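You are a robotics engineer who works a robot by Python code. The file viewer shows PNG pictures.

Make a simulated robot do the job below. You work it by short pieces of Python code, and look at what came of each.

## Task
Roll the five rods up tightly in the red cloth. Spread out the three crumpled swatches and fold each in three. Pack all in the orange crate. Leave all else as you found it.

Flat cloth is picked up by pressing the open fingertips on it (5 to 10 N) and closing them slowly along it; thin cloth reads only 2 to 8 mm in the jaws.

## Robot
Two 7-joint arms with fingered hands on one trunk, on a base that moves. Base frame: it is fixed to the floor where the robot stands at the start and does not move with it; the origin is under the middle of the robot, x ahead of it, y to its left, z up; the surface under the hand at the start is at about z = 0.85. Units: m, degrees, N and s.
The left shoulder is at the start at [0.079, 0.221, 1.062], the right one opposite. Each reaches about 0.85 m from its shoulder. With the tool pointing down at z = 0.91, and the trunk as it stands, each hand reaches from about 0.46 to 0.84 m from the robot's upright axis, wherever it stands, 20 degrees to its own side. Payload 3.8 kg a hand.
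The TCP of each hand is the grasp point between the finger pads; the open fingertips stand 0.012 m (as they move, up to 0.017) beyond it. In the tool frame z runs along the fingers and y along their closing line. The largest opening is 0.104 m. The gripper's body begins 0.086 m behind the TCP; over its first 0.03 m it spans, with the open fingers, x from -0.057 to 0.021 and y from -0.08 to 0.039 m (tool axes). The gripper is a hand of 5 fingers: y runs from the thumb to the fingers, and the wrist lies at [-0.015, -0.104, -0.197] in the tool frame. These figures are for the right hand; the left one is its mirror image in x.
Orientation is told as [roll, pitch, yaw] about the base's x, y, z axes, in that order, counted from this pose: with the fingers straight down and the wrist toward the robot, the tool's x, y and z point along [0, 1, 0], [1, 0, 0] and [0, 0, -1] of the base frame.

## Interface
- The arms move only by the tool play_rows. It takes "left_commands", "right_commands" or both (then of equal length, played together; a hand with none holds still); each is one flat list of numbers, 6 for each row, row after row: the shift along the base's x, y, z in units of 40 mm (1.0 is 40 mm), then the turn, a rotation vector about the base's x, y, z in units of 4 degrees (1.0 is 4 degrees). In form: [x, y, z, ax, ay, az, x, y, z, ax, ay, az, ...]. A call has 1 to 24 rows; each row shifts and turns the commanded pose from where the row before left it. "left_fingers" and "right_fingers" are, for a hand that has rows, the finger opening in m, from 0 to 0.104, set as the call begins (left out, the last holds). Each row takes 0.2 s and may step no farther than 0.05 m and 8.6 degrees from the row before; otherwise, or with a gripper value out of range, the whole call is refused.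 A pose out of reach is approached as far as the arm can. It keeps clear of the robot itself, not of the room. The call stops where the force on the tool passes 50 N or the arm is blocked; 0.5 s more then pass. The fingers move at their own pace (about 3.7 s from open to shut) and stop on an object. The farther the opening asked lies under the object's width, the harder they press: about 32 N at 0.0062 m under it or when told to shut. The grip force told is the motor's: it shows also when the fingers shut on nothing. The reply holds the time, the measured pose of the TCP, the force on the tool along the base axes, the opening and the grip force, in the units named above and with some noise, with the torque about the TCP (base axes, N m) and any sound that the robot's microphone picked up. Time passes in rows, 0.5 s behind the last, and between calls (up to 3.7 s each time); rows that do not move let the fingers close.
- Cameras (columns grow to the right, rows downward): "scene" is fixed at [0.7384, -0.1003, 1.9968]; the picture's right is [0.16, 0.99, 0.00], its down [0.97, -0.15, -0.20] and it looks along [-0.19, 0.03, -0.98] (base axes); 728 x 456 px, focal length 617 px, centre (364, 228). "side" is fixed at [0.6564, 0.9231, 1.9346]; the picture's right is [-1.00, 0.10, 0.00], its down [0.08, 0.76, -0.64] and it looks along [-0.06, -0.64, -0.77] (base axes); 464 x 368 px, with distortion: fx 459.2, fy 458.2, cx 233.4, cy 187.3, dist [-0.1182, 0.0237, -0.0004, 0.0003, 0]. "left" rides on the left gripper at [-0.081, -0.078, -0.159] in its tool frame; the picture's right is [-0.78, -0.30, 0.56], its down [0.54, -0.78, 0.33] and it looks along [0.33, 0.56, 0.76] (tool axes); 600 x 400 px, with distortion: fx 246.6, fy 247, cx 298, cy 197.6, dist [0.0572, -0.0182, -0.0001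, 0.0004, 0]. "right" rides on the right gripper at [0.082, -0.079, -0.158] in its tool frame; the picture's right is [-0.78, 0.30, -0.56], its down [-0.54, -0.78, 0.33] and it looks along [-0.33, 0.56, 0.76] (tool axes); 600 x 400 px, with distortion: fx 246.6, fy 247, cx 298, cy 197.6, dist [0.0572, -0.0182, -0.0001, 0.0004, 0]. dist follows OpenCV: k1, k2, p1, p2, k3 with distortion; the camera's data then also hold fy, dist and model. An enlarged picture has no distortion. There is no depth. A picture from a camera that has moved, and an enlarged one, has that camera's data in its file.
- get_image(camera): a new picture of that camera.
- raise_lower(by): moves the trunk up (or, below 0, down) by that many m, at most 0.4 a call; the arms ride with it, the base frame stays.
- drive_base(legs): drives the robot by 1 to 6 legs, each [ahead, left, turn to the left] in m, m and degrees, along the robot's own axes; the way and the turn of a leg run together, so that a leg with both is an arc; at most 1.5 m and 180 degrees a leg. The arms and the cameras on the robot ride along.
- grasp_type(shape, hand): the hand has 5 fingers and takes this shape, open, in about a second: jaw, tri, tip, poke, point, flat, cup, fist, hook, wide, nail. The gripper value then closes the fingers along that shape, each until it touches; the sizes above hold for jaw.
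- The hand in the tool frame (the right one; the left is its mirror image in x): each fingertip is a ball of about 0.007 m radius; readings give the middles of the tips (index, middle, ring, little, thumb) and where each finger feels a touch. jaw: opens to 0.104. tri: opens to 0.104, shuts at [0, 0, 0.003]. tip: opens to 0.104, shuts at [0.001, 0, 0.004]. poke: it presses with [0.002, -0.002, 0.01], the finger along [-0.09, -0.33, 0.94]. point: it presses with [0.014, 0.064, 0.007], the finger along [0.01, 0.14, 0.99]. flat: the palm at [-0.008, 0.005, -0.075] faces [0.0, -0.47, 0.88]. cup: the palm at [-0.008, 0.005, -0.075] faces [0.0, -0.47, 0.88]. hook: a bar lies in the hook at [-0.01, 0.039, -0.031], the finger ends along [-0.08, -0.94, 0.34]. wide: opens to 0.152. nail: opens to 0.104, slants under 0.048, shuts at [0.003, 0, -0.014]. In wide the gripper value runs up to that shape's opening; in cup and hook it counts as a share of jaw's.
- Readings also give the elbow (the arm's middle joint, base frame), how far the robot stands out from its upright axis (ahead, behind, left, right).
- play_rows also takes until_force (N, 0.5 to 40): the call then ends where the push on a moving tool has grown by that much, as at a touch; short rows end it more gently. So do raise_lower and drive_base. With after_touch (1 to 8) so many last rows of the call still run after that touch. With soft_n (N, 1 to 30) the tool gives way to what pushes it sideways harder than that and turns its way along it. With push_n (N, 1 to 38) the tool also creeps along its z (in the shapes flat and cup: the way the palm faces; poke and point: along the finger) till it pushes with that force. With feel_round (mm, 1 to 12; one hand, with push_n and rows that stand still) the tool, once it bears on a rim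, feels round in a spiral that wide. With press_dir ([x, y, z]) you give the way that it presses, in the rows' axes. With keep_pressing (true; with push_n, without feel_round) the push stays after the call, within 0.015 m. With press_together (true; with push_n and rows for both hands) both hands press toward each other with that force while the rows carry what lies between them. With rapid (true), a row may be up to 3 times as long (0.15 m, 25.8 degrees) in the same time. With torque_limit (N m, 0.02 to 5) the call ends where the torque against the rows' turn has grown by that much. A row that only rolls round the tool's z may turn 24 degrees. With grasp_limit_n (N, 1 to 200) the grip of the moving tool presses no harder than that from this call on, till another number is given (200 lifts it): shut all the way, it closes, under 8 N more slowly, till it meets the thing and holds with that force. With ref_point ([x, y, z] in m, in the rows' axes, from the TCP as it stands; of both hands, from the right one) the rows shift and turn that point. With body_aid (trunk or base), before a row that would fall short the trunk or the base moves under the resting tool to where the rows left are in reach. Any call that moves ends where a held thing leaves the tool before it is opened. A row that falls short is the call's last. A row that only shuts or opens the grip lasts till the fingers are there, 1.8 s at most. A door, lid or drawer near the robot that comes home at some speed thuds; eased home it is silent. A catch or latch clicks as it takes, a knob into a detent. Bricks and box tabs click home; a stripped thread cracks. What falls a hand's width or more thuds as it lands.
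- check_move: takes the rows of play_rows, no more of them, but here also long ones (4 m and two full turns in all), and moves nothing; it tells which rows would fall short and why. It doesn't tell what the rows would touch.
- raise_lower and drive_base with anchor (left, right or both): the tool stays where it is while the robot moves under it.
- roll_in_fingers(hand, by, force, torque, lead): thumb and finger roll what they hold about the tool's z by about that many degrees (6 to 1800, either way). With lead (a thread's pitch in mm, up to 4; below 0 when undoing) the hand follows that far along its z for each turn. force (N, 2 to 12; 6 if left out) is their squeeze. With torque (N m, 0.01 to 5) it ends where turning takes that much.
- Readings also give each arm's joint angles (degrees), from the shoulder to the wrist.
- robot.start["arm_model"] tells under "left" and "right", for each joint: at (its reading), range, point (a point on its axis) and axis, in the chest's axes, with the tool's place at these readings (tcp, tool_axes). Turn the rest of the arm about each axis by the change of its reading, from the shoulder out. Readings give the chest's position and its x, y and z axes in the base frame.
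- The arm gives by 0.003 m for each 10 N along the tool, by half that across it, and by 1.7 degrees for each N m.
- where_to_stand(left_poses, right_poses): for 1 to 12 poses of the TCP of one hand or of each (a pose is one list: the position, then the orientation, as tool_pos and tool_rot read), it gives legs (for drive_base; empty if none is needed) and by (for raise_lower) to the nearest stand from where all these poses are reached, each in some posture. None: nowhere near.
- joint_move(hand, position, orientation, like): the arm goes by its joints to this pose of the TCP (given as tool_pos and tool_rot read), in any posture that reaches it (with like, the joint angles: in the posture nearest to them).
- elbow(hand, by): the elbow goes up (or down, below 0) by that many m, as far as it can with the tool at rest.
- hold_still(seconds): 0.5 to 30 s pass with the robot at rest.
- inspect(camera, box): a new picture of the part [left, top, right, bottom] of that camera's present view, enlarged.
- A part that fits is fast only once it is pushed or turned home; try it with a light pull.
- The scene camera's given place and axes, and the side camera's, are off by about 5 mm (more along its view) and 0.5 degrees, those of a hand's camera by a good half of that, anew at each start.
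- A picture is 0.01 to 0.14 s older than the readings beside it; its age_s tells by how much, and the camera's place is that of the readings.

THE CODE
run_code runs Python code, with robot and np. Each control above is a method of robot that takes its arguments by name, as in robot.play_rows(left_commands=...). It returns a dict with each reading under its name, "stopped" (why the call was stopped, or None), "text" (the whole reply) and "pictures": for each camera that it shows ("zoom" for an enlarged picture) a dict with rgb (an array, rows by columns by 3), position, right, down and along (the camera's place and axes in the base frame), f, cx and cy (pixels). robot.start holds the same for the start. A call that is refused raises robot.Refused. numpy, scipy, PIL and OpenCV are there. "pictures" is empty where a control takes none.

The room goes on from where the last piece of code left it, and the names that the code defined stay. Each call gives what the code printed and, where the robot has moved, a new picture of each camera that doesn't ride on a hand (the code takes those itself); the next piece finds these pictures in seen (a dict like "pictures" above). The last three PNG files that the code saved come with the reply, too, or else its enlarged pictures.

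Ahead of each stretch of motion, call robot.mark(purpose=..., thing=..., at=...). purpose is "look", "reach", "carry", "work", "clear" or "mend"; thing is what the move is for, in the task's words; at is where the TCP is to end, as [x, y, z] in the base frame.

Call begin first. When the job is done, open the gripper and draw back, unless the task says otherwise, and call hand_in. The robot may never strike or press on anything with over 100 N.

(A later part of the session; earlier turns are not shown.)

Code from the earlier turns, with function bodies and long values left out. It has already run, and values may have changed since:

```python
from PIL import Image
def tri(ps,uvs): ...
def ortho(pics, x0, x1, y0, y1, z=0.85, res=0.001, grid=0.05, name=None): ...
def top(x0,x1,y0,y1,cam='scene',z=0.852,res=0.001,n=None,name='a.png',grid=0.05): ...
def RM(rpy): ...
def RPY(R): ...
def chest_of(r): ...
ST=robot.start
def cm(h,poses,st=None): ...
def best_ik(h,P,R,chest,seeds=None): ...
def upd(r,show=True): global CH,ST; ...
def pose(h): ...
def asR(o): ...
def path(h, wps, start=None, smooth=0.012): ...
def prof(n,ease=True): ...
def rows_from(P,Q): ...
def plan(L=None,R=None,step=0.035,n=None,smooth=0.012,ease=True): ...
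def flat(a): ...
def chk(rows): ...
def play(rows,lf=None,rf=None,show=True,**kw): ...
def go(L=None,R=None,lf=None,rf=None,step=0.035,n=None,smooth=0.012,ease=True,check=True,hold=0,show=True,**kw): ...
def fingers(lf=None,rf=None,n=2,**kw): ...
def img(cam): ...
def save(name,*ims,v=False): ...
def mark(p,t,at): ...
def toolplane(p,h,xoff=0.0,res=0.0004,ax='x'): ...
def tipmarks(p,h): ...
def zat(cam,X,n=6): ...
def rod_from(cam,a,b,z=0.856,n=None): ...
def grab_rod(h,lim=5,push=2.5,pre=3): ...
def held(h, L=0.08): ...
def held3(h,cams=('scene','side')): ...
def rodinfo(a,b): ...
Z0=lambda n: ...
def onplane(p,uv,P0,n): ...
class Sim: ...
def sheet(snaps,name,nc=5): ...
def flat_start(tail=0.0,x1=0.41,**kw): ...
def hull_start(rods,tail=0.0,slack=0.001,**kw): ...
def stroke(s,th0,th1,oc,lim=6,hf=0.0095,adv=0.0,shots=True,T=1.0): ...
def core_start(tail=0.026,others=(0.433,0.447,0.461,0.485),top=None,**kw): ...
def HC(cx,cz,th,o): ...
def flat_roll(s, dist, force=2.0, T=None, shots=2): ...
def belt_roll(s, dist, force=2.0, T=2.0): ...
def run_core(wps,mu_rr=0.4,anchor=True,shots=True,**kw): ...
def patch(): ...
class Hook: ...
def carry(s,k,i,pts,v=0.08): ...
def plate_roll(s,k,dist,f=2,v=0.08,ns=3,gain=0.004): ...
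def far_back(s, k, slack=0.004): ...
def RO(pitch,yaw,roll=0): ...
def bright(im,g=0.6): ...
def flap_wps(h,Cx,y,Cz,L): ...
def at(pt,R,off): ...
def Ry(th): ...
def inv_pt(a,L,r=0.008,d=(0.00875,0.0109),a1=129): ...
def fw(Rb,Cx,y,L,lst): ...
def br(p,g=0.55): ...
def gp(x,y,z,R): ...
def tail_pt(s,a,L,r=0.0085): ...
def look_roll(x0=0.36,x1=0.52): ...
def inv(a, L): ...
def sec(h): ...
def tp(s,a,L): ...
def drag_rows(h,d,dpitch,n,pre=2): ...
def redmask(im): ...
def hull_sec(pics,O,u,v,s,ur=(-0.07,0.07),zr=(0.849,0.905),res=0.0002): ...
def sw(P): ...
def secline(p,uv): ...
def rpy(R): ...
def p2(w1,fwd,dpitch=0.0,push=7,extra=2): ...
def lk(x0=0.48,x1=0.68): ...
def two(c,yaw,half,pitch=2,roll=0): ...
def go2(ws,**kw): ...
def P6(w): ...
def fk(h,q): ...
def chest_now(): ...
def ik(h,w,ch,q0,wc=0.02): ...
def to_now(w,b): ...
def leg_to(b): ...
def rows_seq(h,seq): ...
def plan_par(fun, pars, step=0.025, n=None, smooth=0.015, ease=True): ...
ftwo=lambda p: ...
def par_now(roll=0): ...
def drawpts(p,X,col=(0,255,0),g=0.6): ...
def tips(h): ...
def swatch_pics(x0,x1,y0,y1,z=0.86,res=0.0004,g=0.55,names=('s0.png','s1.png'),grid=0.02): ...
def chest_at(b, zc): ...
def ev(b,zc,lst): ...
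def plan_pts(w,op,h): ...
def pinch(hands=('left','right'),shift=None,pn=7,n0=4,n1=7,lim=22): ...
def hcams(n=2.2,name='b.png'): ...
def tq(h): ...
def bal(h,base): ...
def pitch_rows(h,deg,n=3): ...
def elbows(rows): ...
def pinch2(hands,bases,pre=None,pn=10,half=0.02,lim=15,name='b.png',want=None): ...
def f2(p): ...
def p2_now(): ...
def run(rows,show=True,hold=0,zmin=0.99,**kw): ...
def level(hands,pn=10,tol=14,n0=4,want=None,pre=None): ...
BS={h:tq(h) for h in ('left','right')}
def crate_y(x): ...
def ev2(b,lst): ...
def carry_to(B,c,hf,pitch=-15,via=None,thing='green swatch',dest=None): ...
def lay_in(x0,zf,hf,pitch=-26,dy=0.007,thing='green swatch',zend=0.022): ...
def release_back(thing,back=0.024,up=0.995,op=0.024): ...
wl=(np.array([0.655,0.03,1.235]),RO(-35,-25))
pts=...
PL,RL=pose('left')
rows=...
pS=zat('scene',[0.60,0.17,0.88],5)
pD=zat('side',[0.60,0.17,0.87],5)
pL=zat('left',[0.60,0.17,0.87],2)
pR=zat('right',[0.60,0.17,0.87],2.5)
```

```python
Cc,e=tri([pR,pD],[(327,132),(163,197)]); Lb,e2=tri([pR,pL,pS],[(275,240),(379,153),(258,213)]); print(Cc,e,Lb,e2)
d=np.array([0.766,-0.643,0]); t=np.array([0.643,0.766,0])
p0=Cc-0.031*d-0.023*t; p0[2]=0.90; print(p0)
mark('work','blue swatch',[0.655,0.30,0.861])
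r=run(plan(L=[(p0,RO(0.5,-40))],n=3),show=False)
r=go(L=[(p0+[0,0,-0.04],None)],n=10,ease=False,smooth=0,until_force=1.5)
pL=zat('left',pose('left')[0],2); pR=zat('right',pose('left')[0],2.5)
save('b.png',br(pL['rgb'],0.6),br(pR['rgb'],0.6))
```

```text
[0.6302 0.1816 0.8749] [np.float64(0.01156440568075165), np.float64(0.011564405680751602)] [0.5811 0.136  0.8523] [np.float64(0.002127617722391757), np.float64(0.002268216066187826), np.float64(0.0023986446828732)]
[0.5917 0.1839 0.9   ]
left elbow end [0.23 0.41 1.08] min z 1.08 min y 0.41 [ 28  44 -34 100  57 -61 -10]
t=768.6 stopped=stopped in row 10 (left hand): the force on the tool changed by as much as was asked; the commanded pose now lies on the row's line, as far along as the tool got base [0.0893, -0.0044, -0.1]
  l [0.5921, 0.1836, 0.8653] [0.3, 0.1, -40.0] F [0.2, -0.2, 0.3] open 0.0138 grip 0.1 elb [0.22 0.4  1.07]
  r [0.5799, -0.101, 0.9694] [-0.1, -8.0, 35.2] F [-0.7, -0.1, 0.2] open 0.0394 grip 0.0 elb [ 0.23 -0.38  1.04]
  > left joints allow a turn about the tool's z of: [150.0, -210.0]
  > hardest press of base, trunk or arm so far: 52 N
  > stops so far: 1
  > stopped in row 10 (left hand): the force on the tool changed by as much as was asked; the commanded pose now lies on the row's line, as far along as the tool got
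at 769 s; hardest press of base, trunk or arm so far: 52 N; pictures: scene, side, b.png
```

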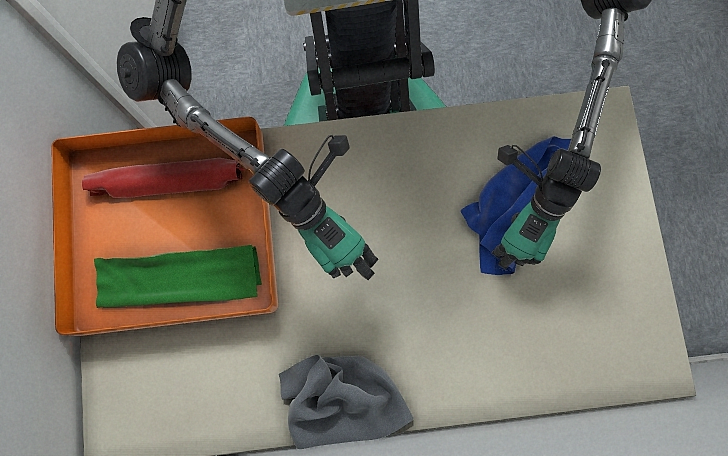

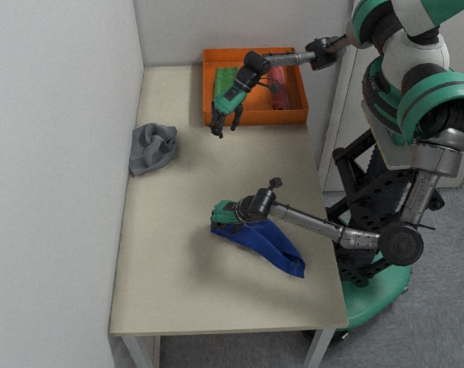

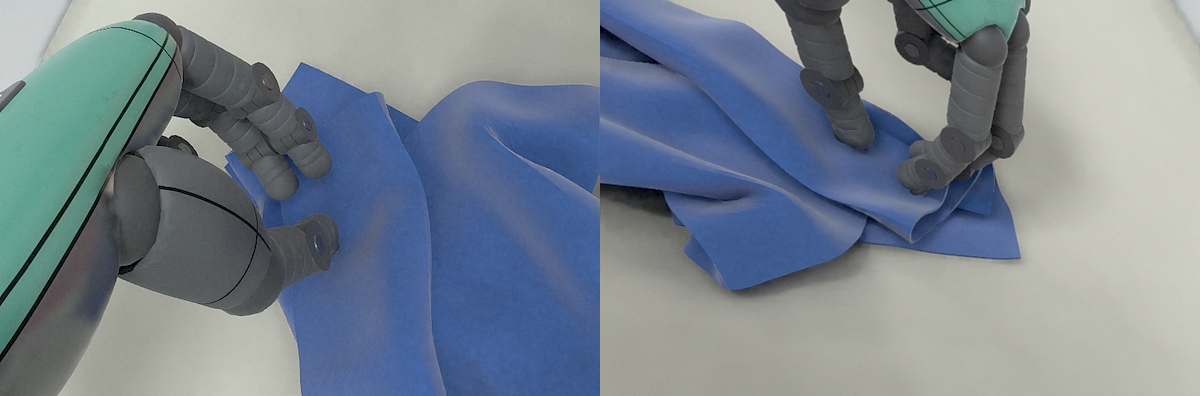

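```python
PL,RL=pose('left')
rows=plan(L=[(PL+[0,0,0.0012],RO(0.5,-40,12))],n=2,ease=False)
r=play(rows,push_n=2,show=False); PL,RL=pose('left'); print(PL,ST['left_force'])
t=np.array([0.643,0.766,0])
rows=plan(L=[(PL+0.02*t,None),(PL+0.045*t+[0,0,-0.003],None),(PL+0.065*t+[-0.002,0.002,-0.0035],None)],n=14,ease=False,smooth=0)
r=play(rows,push_n=2.2)
pL=zat('left',pose('left')[0],1.6); pR=zat('right',pose('left')[0],2.2)
save('b.png',br(pL['rgb'],0.6),br(pR['rgb'],0.6))
```

```text
[0.5917 0.1839 0.8655] [-0.4, -0.1, 1.2]
t=772.8 stopped=None base [0.0892, -0.0043, -0.1]
  l [0.6313, 0.2356, 0.8646] [11.9, 0.9, -39.9] F [-1.0, 0.8, 2.0] open 0.0117 grip 0.0 elb [0.23 0.41 1.08]
  r [0.5797, -0.1009, 0.9696] [-0.2, -8.1, 35.2] F [-0.8, -0.3, 0.0] open 0.0394 grip 0.1 elb [ 0.23 -0.38  1.05]
  > left joints allow a turn about the tool's z of: [110.0, -190.0]
  > hardest press of base, trunk or arm so far: 52 N
  > stops so far: 1
at 773 s; hardest press of base, trunk or arm so far: 52 N; pictures: scene, side, b.png
```

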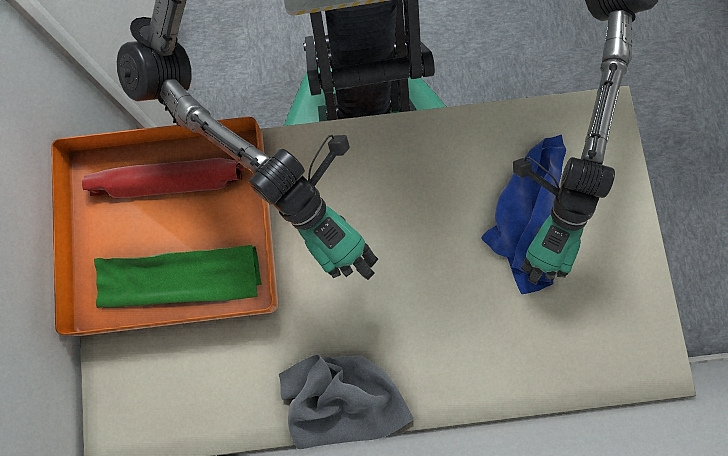

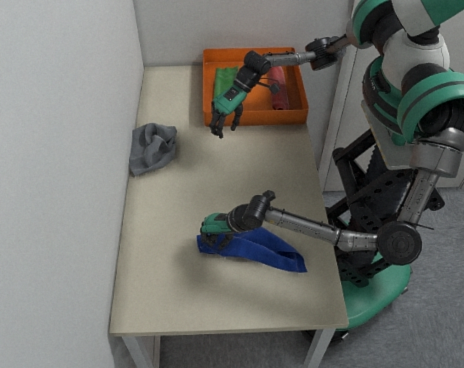

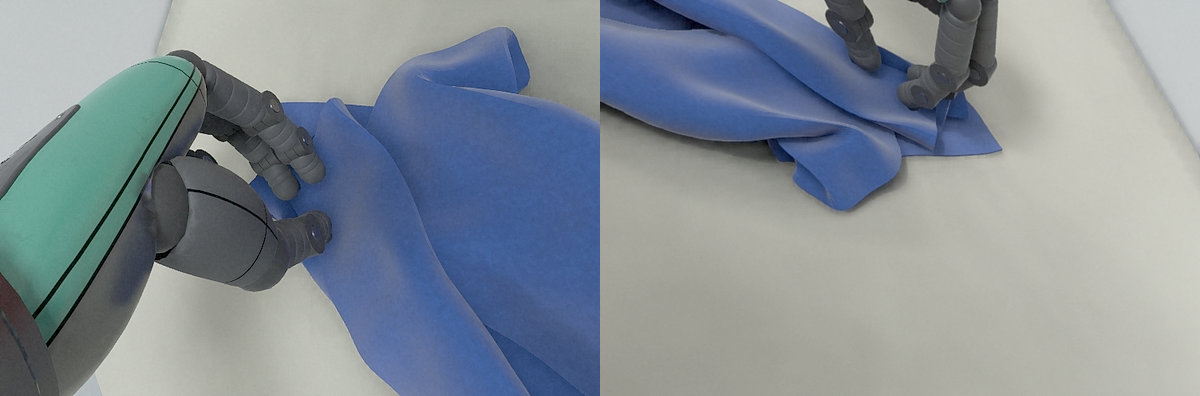

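```python
swatch_pics(0.38,0.74,0.06,0.40,res=0.0005,z=0.86,g=0.5)
ortho([img('left')],0.46,0.72,0.08,0.34,z=0.86,res=0.0005,grid=0.02,name='t0.png')
ortho([img('right')],0.46,0.72,0.08,0.34,z=0.86,res=0.0005,grid=0.02,name='t1.png')
save('b.png',*[br(np.array(Image.open(n)),0.6) for n in ('t0.png','t1.png')])
swatch_pics(0.38,0.74,0.06,0.40,res=0.0005,z=0.86,g=0.5)
```

```text
at 773 s; hardest press of base, trunk or arm so far: 52 N; pictures: b.png, s0.png, s1.png
```

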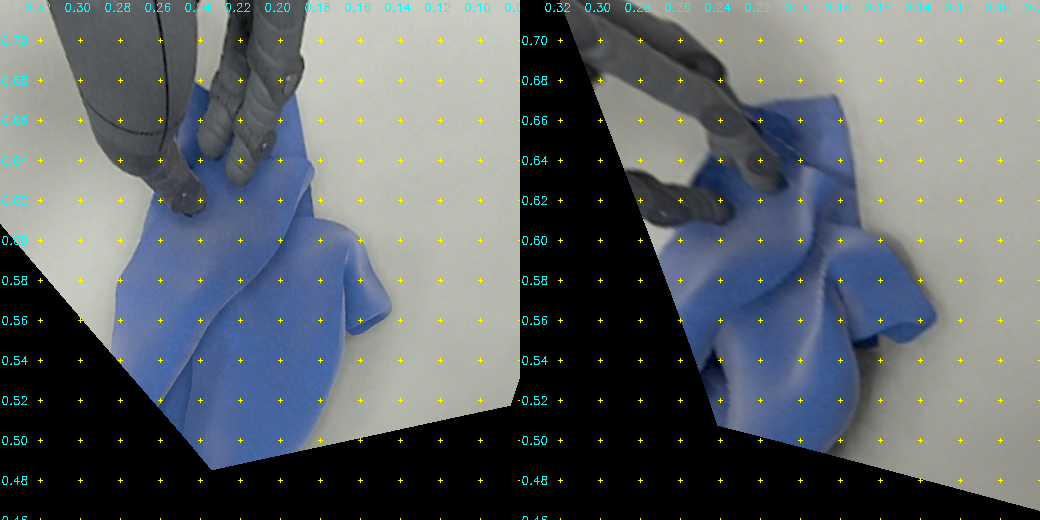

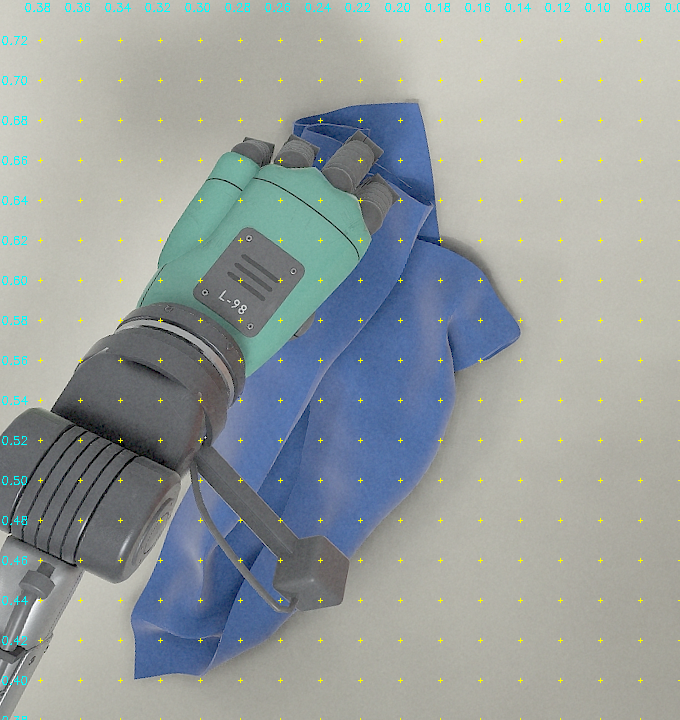

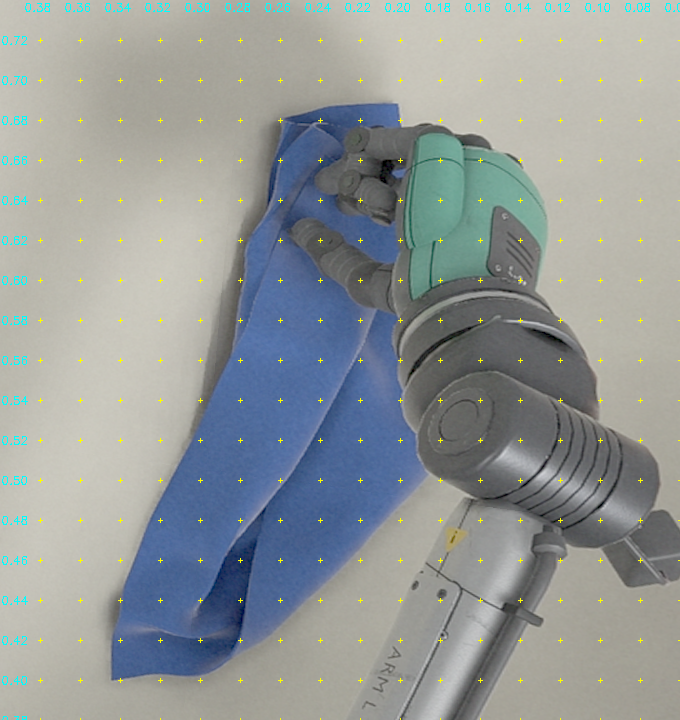

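```python
Rr=RO(6,50,18); wr=at([0.578,0.160,0.872],Rr,[-0.009,0.0135,0.004]); print(wr[0])
rows=plan(R=[(wr[0]+[-0.01,-0.02,0.045],Rr),wr],step=0.024)
print(chk(rows)); elbows(rows)
def body_pts(w,h):
    s=1 if h=='right' else -1
    P=np.array([[0.082*s,-0.079,-0.158,0.028],[0.04*s,-0.085,-0.17,0.02],[-0.015*s,-0.104,-0.197,0.045],[-0.017*s,-0.05,-0.13,0.042],[-0.017*s,0.0,-0.095,0.042],[0,0.04,-0.05,0.016],[-0.02*s,0.04,-0.05,0.016],[-0.04*s,0.02,-0.06,0.018],[0,-0.035,-0.05,0.02],[0,0,0,0.02]])
    return w[0]+P[:,:3]@w[1].T,P[:,3]
def gap(wl,wr):
    A,ra=body_pts(wl,'left'); B,rb=body_pts(wr,'right'); D=np.linalg.norm(A[:,None]-B[None],axis=2)-ra[:,None]-rb[None]
    return round(D.min(),3),np.unravel_index(D.argmin(),D.shape)
print(gap(pose('left'),wr),gap(pose('left'),(wr[0]+[-0.01,-0.02,0.045],Rr)))
```

```text
[0.5642 0.1549 0.88  ]
every row is in reach
right elbow end [ 0.32 -0.18  1.06] min z 1.04 min y -0.34 [ 44  -5 -46  63  45 -67  -3]
(np.float64(0.012), (np.int64(4), np.int64(5))) (np.float64(0.024), (np.int64(4), np.int64(5)))
at 773 s; hardest press of base, trunk or arm so far: 52 N; pictures: scene, side
```

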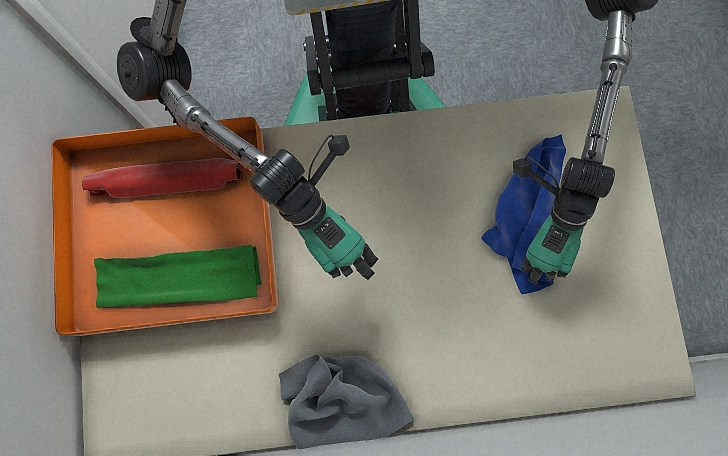

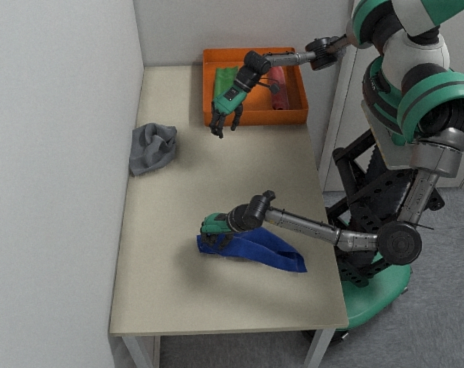

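```python
r=play({'left':Z0(2)},push_n=2.0,keep_pressing=True,show=False)
Rr=RO(1,50,18); wr=at([0.579,0.160,0.866],Rr,[-0.009,0.0135,0.004])
mark('reach','blue swatch',wr[0])
r=run(plan(R=[(wr[0]+[-0.01,-0.02,0.05],Rr),wr],step=0.024),rf=0.013,show=False)
a=np.zeros((5,6)); a[:3,2]=-0.002/0.04
r=play({'right':a},push_n=6,press_dir=[0,0,-1])
hcams(1.8)
```

```text
right elbow end [ 0.31 -0.19  1.05] min z 1.03 min y -0.34 [ 40  -3 -46  66  46 -62  -5]
t=778.5 stopped=None base [0.0892, -0.0043, -0.1]
  l [0.6312, 0.2353, 0.8644] [12.0, 0.8, -39.8] F [-0.1, 0.6, 2.0] open 0.0141 grip 0.1 elb [0.23 0.41 1.08]
  r [0.5661, 0.155, 0.8626] [17.8, 0.7, 50.1] F [0.7, 1.0, 5.0] open 0.0133 grip 0.2 elb [ 0.31 -0.19  1.05]
  > left_mean force: [-0.13, 0.52, 1.66]
  > left_still pressing with: 2
  > right_mean force: [0.75, 0.93, 4.96]
  > right joints allow a turn about the tool's z of: [70.0, -40.0]
  > hardest press of base, trunk or arm so far: 52 N
  > stops so far: 1
at 778 s; hardest press of base, trunk or arm so far: 52 N; pictures: scene, side, b.png
```

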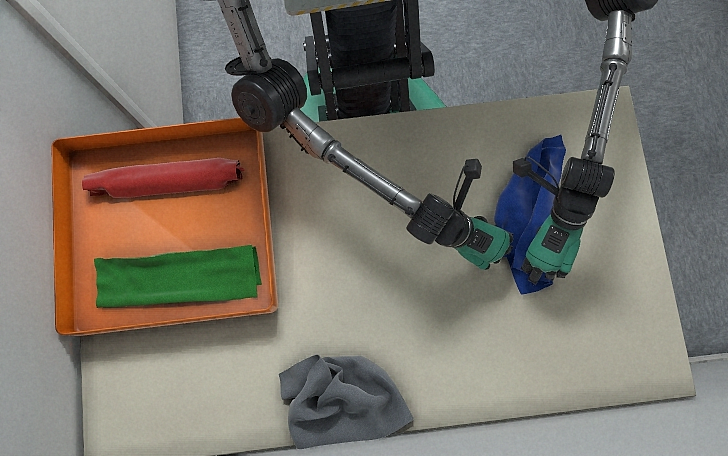

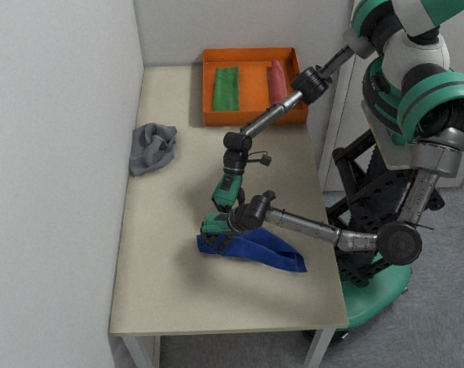

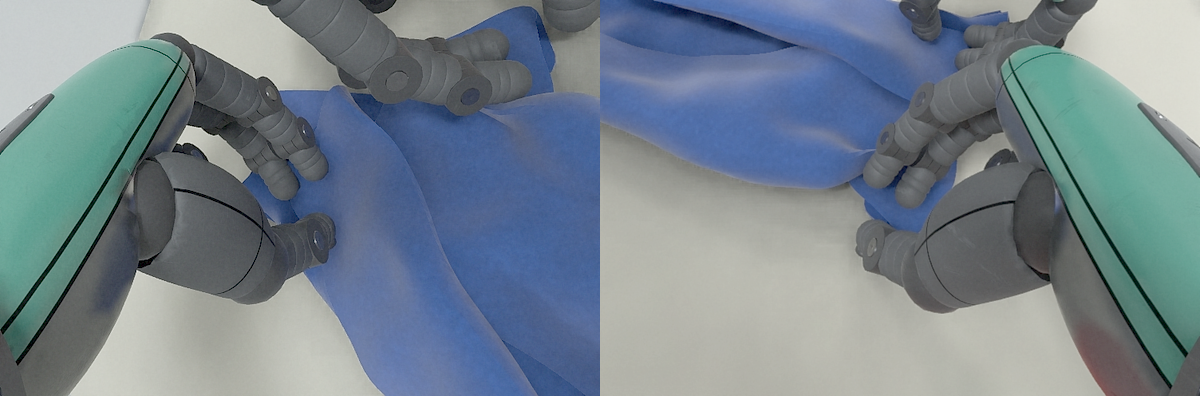

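```python
PR,RR=pose('right'); u=np.array([-0.42,-0.907,0])
mark('work','blue swatch',PR+0.19*u)
rows=plan(R=[(PR+0.11*u,None)],n=14,smooth=0); print(chk(rows))
r=play(rows,push_n=6.5,press_dir=[0,0,-1])
hcams(1.4)
swatch_pics(0.38,0.74,-0.06,0.40,res=0.0006,z=0.856,g=0.5)
```

```text
every row is in reach
t=781.8 stopped=None base [0.0892, -0.0044, -0.1]
  l [0.6309, 0.2356, 0.8653] [11.9, 0.8, -39.9] F [-1.0, -0.3, 2.1] open 0.0143 grip 0.1 elb [0.23 0.41 1.08]
  r [0.5198, 0.0564, 0.8626] [17.9, 0.6, 50.1] F [1.7, 3.2, 4.4] open 0.012 grip 0.1 elb [ 0.26 -0.29  1.02]
  > left_still pressing with: 2
  > right_touch: [-, [-0.013, 0.01, 0.0109], -, -, -]
  > right joints allow a turn about the tool's z of: [110.0, -80.0]
  > hardest press of base, trunk or arm so far: 52 N
  > stops so far: 1
at 782 s; hardest press of base, trunk or arm so far: 52 N; pictures: scene, side, b.png, s0.png, s1.png
```

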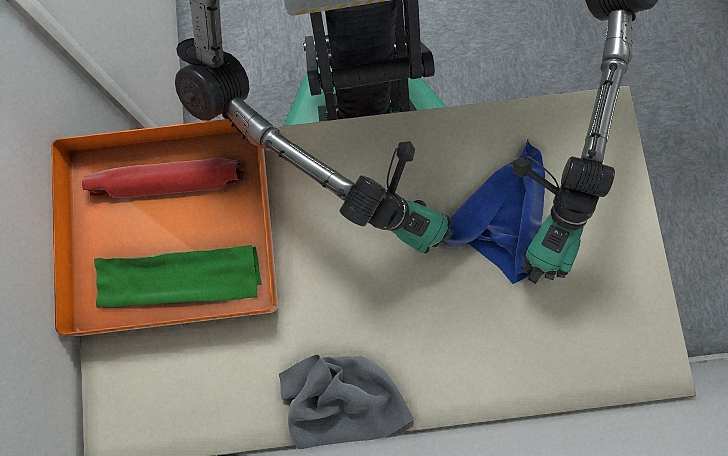

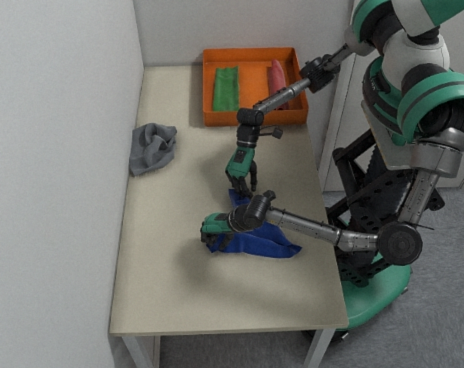

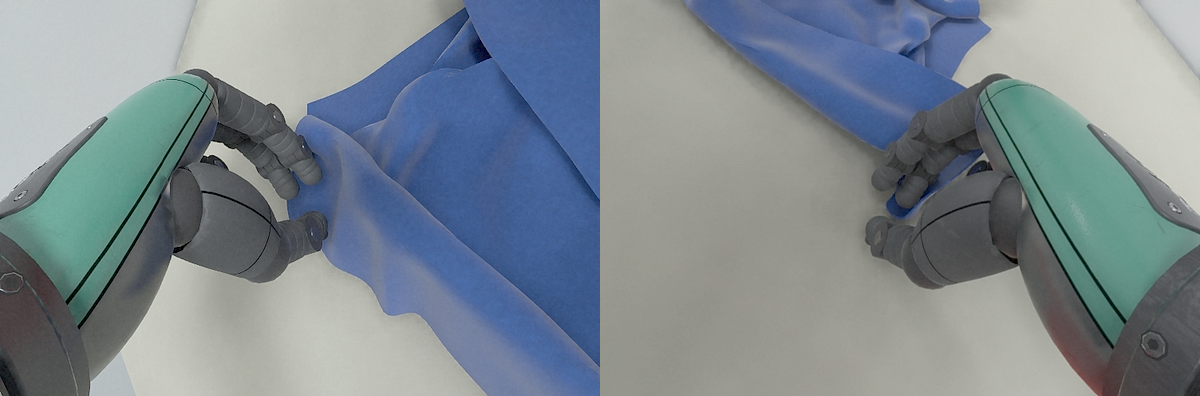

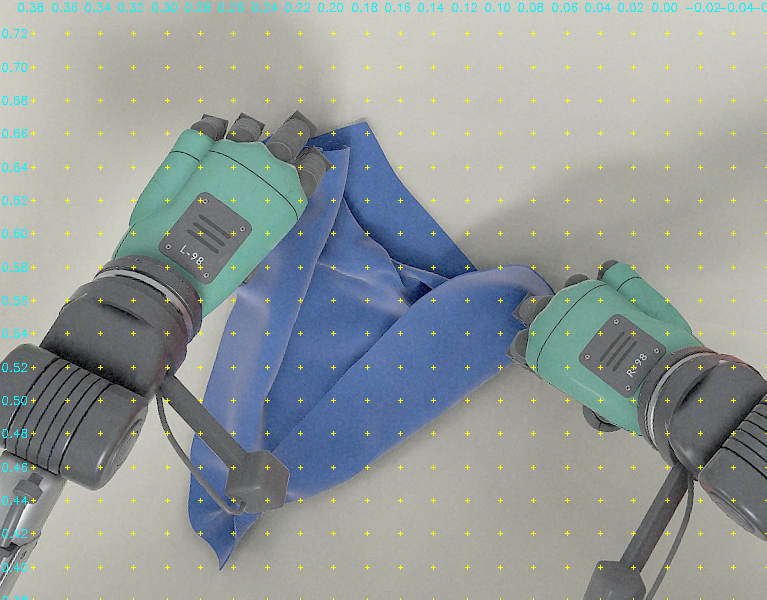

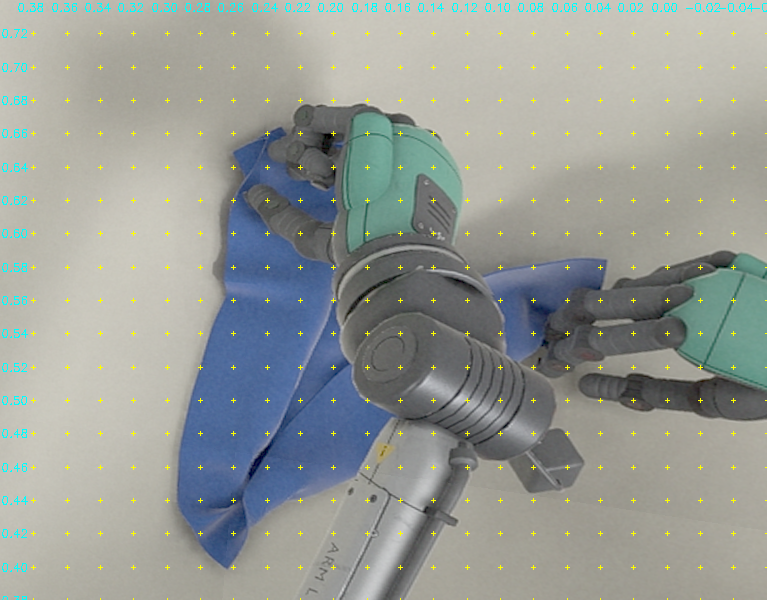

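```python
print(pose('left')[0],pose('right')[0])
pS=zat('scene',[0.58,0.14,0.86],3.2); pD=zat('side',[0.56,0.13,0.86],4); pL=img('left'); pR=img('right')
save('a.png',br(pS['rgb'],0.5),br(pD['rgb'],0.5)); save('b.png',br(pL['rgb'],0.6),br(pR['rgb'],0.6))
save('c.png',br(zat('left',[0.56,0.09,0.86],2)['rgb'],0.55),br(zat('right',[0.55,0.07,0.86],2.5)['rgb'],0.55))
```

```text
[0.6309 0.2356 0.8653] [0.5198 0.0564 0.8626]
at 782 s; hardest press of base, trunk or arm so far: 52 N; pictures: a.png, b.png, c.png
```

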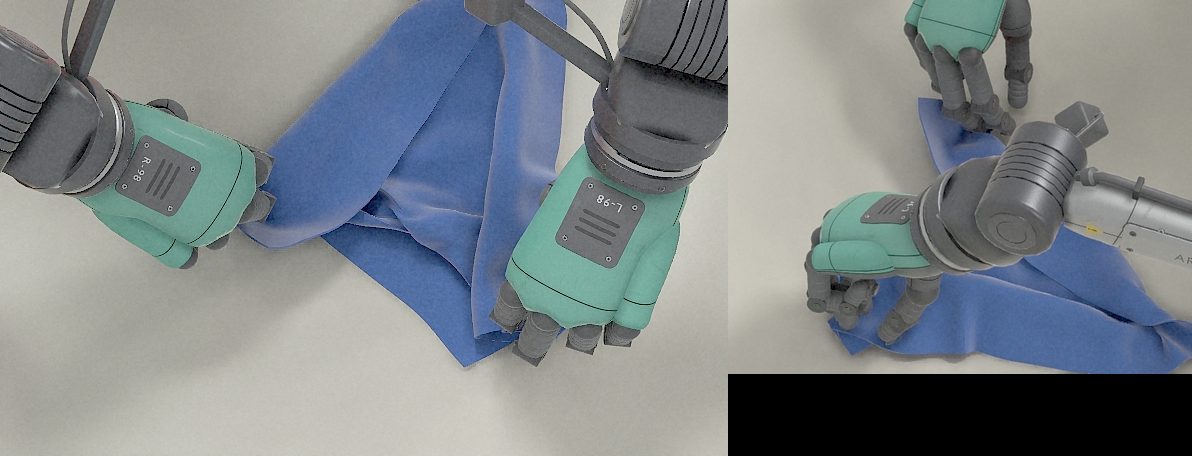

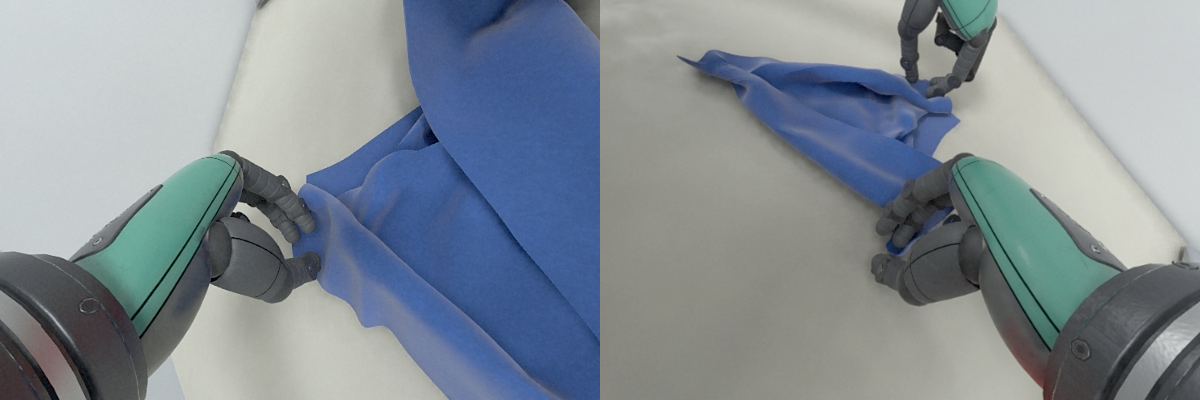

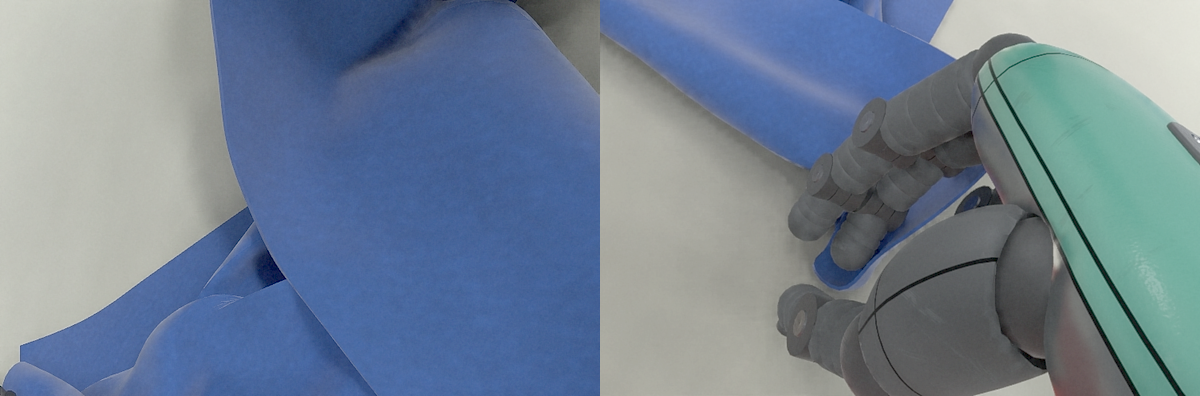

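```python
PR,RR=pose('right')
wr=(np.array([0.535,0.02,0.925]),RO(0,35))
mark('reach','blue swatch',[0.56,0.05,0.862])
r=run(plan(R=[(PR+[0,-0.004,0.03],None),wr],n=8),rf=0.04,hold=1)
BS['right']=tq('right')
pS=zat('scene',[0.57,0.08,0.86],4); pD=zat('side',[0.56,0.07,0.86],5); pL=zat('left',[0.56,0.07,0.86],1.6); pR=zat('right',[0.56,0.07,0.86],1.8)
save('a.png',br(pS['rgb'],0.5),br(pD['rgb'],0.5)); save('b.png',br(pL['rgb'],0.6),br(pR['rgb'],0.6))
```

```text
right elbow end [ 0.27 -0.3   1.03] min z 1.03 min y -0.30 [ 31  20 -48 108  24 -76  20]
t=783.9 stopped=None base [0.0892, -0.0044, -0.1]
  l [0.6308, 0.2348, 0.8654] [11.9, 0.8, -39.8] F [-0.1, 0.5, 2.2] open 0.0143 grip 0.1 elb [0.23 0.41 1.08]
  r [0.5338, 0.0183, 0.9221] [0.2, 0.3, 34.7] F [0.2, 0.0, -0.4] open 0.0382 grip 0.1 elb [ 0.27 -0.31  1.03]
  > left_still pressing with: 2
  > right joints allow a turn about the tool's z of: [80.0, -190.0]
  > hardest press of base, trunk or arm so far: 52 N
  > stops so far: 1
at 784 s; hardest press of base, trunk or arm so far: 52 N; pictures: scene, side, a.png, b.png
```

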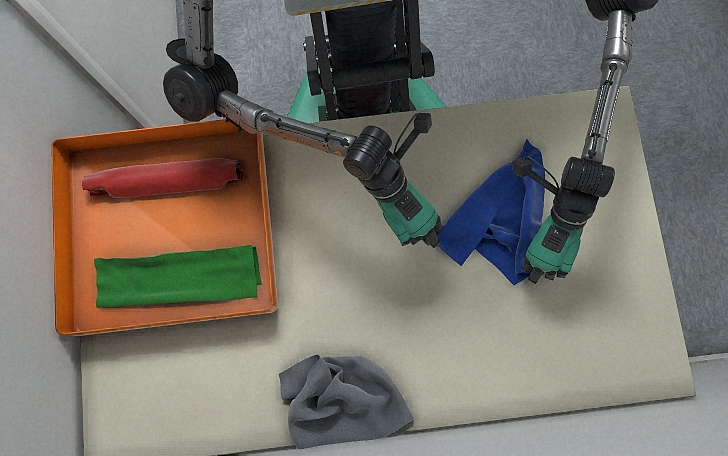

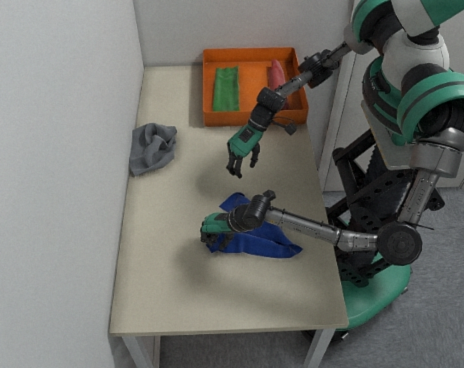

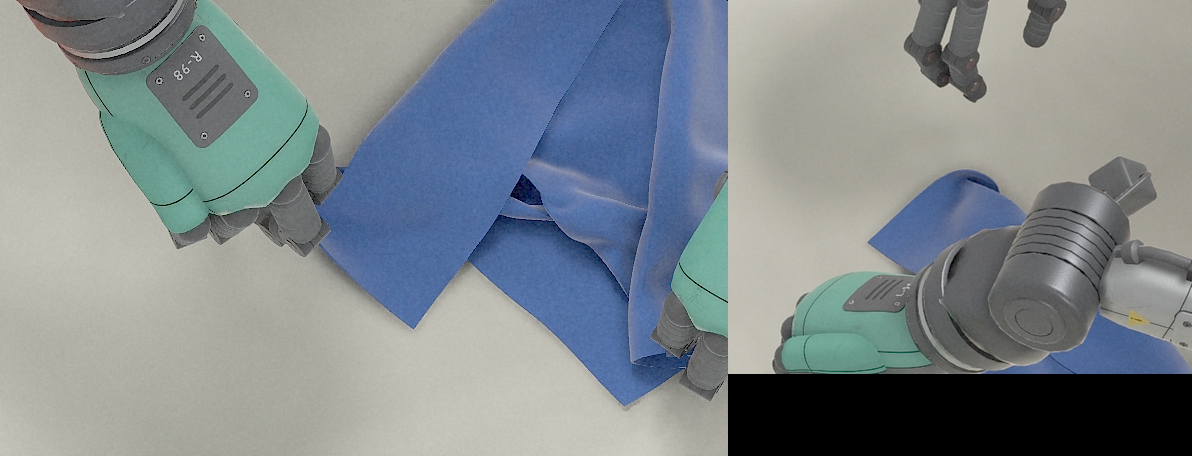

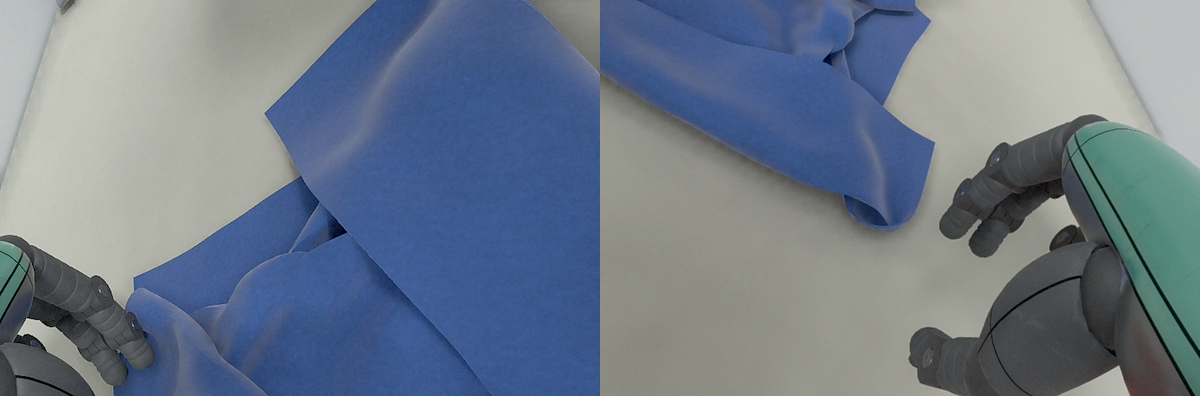

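```python
print(tri([pS,pD,pL,pR],[(415,328),(139,242),(265,113),(334,143)]))
swatch_pics(0.48,0.70,0.0,0.22,res=0.0003,z=0.853,g=0.5,grid=0.01,names=('s0.png',None))
ortho([img('right')],0.48,0.70,0.0,0.22,z=0.853,res=0.0003,grid=0.01,name='t1.png'); Image.fromarray(br(np.array(Image.open('t1.png')),0.6)).save('t1.png')
```

```text
(array([0.6171, 0.0952, 0.8475]), [np.float64(0.001259203278037505), np.float64(0.0016080973915944233), np.float64(0.0026165482726058205), np.float64(0.0029635406585298476)])
at 784 s; hardest press of base, trunk or arm so far: 52 N; pictures: s0.png, t1.png
```

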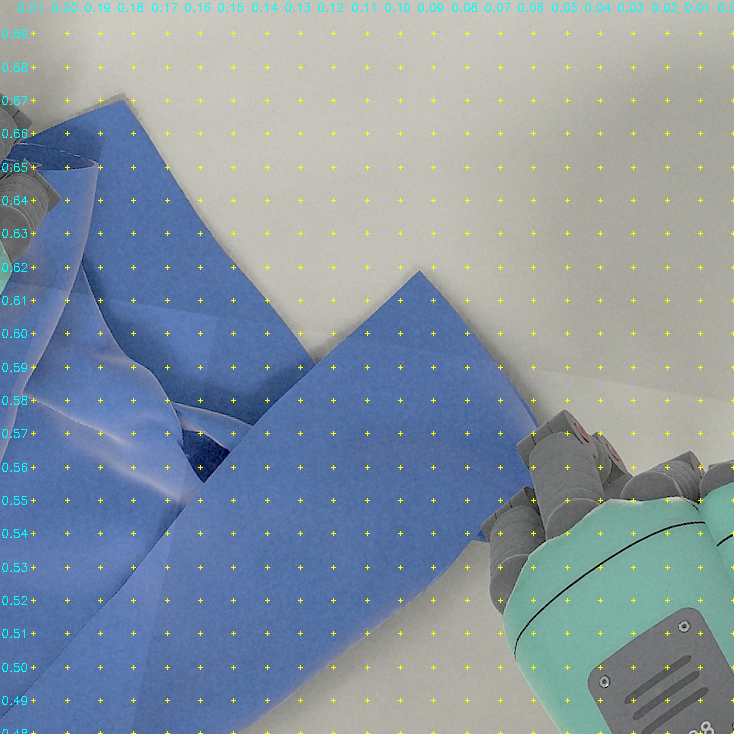

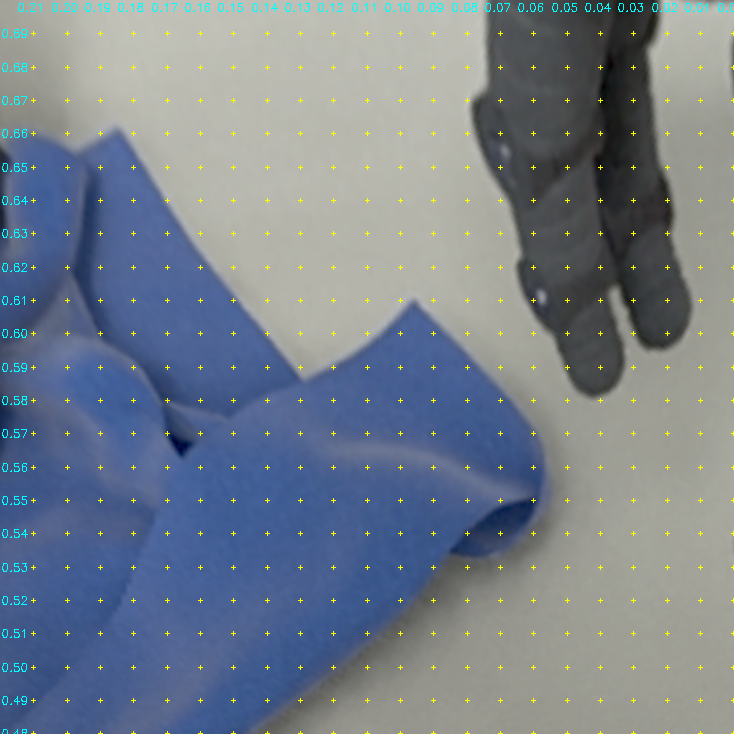

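```python
gR=(np.array([0.576,0.087,0.86]),RO(0,38))
print(gap(pose('left'),gR))
mark('reach','blue swatch',gR[0])
r=run(plan(R=[(gR[0]+[-0.003,-0.004,0.045],gR[1]),(gR[0]+[0,0,0.018],gR[1])],n=6),rf=0.037,hold=1)
BS['right']=tq('right')
X=plan_pts(gR,0.037,'right'); X[:,2]=0.851
save('b.png',drawpts(zat('right',gR[0],2.2),X,(255,0,255)),drawpts(zat('left',gR[0],2.2),X,(255,0,255)))
```

```text
(np.float64(0.046), (np.int64(0), np.int64(0)))
right elbow end [ 0.29 -0.24  1.04] min z 1.04 min y -0.26 [ 37   8 -54  86  23 -65  16]
t=785.5 stopped=None base [0.0892, -0.0044, -0.1]
  l [0.6308, 0.2348, 0.8654] [12.0, 0.8, -39.8] F [-0.3, 0.4, 2.2] open 0.0143 grip 0.1 elb [0.23 0.41 1.08]
  r [0.5754, 0.087, 0.8774] [-0.1, 0.5, 37.9] F [-0.1, -0.3, -0.3] open 0.037 grip 0.2 elb [ 0.29 -0.24  1.04]
  > left_still pressing with: 2
  > right joints allow a turn about the tool's z of: [70.0, -90.0]
  > hardest press of base, trunk or arm so far: 52 N
  > stops so far: 1
at 786 s; hardest press of base, trunk or arm so far: 52 N; pictures: scene, side, b.png
```

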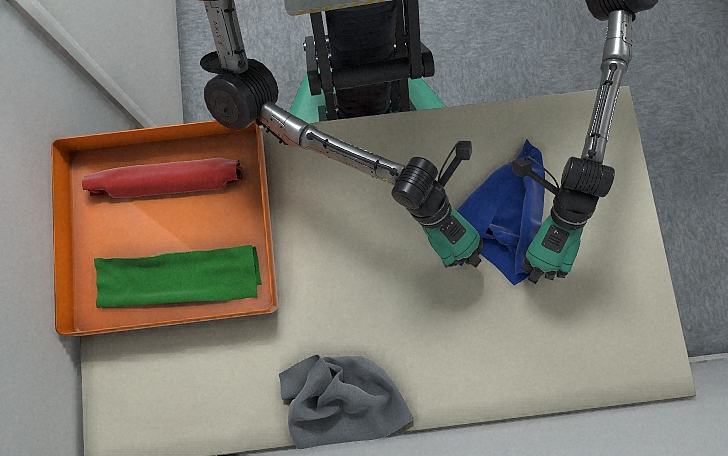

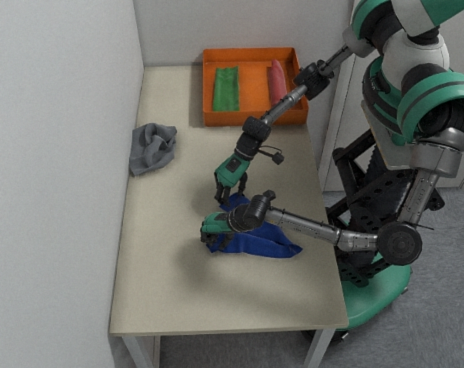

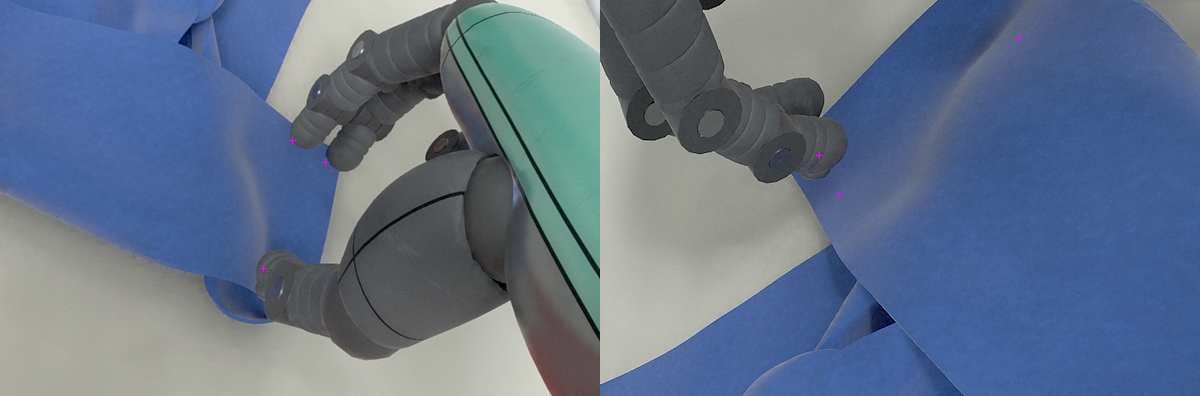

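```python
def pinch3(hands,pre=None,pn=10,half=0.018,lim=12,shift=None,drop=0.004,name='b.png'):
    rows={}
    for h in hands:
        a=np.zeros((5,6)); a[:2,2]=-drop/2/0.04
        if pre and h in pre: a[:2,:3]+=np.array(pre[h])/2/0.04
        rows[h]=a
    r=play(rows,push_n=pn,show=False)
    if r['stopped']: upd(r); return r
    for it in range(3):
        ys={h:bal(h,BS[h]) for h in hands}; print('  rot',[ST[h+'_tool_rot'] for h in hands],[ST[h+'_tool_pos'][2] for h in hands])
        if max(abs(y) for y in ys.values())<17 or it==2: break
        r=play({h:pitch_rows(h,-np.clip(ys[h]/27*0.6,-0.8,0.8) if abs(ys[h])>10 else 0,3) for h in hands},push_n=pn,show=False)
    f=lambda v:dict(lf=v if 'left' in hands else None,rf=v if 'right' in hands else None)
    rows={}
    for h in hands:
        a=np.zeros((5,6))
        if shift and h in shift:
            d=pose(h)[1][:,1].copy(); d[2]=0; a[:4,:3]=shift[h]*d/4/0.04
        rows[h]=a
    r=play(rows,push_n=pn,grasp_limit_n=25,show=False,**f(half))
    A=[br(zat(h,pose(h)[0],3)['rgb']) for h in hands]
    r=play({h:np.zeros((4,6)) for h in hands},push_n=5,grasp_limit_n=lim,show=False,**f(0.0))
    for h in hands: print(h,'open',ST[h+'_opening'],'grip',ST[h+'_grasp_force'],ST[h+'_tool_pos'])
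    B=[br(zat(h,pose(h)[0],3)['rgb']) for h in hands]
    if len(hands)==1: save(name,*A,*B)
    else: save('a.png',*A); save(name,*B)
    return r
d=gR[1][:,1].copy(); lat=gR[1][:,0].copy()
g=(gR[0]-0.003*d+0.003*lat+[0,0,0.006],gR[1])
mark('work','blue swatch',g[0])
r=run(plan(R=[g],n=3),show=False)
r=pinch3(('right',),shift={'right':-0.012})
print(ST.get('left_still pressing with'),ST['left_force'])
```

```text
right elbow end [ 0.29 -0.24  1.03] min z 1.03 min y -0.24 [ 36   8 -54  86  22 -64  16]
right tool dF [  0.1  -0.8 -10.2] dT [ 0.334 -0.005 -0.011] load centre y -31.9 x -0.6 mm
  rot [[-0.1, -0.1, 38.0]] [0.8611]
right tool dF [ 0.2 -0.9 -6.8] dT [ 0.168 -0.021 -0.009] load centre y -23.3 x -3.4 mm
  rot [[0.3, 0.3, 38.0]] [0.8607]
right tool dF [  1.    1.  -10.7] dT [ 0.048 -0.013  0.01 ] load centre y -5.5 x -2.3 mm
  rot [[0.3, 0.3, 38.1]] [0.8606]
right open 0.0103 grip 11.8 [0.5631, 0.0811, 0.8595]
2 [-0.7, 0.3, 2.4]
at 793 s; hardest press of base, trunk or arm so far: 52 N; pictures: scene, side, b.png
```

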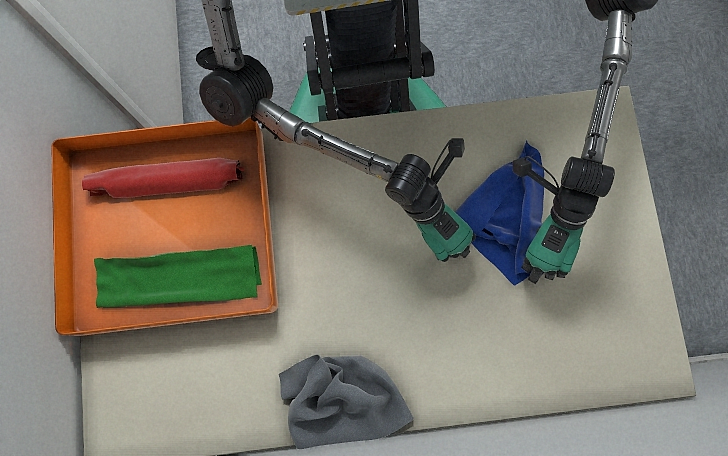

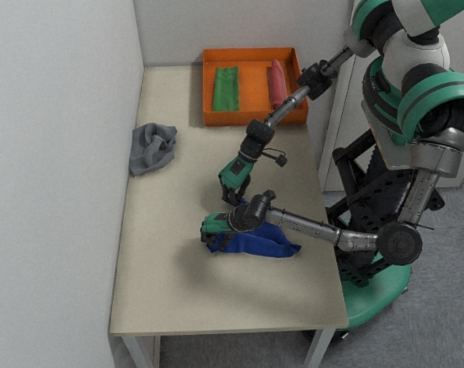

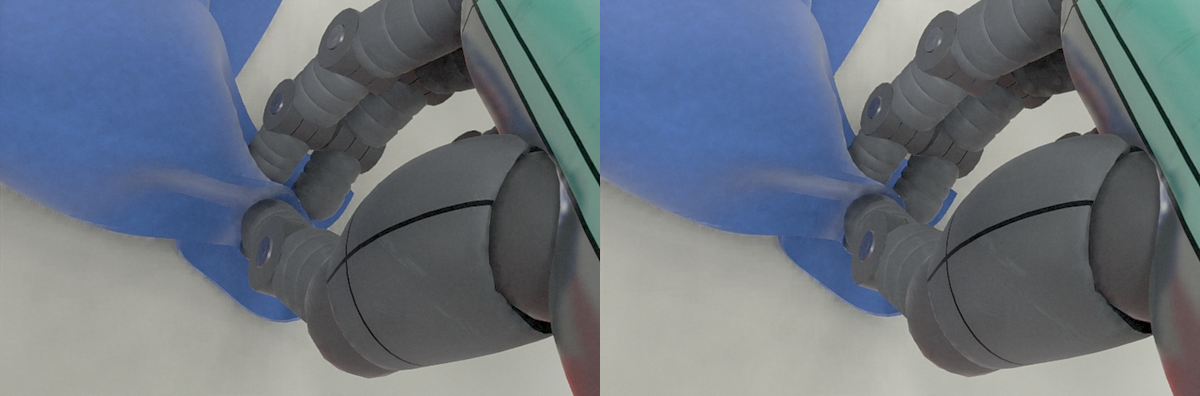

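```python
swatch_pics(0.34,0.76,-0.08,0.38,z=0.86,res=0.0005)
hcams()
```

```text
at 793 s; hardest press of base, trunk or arm so far: 52 N; pictures: s0.png, s1.png, b.png
```

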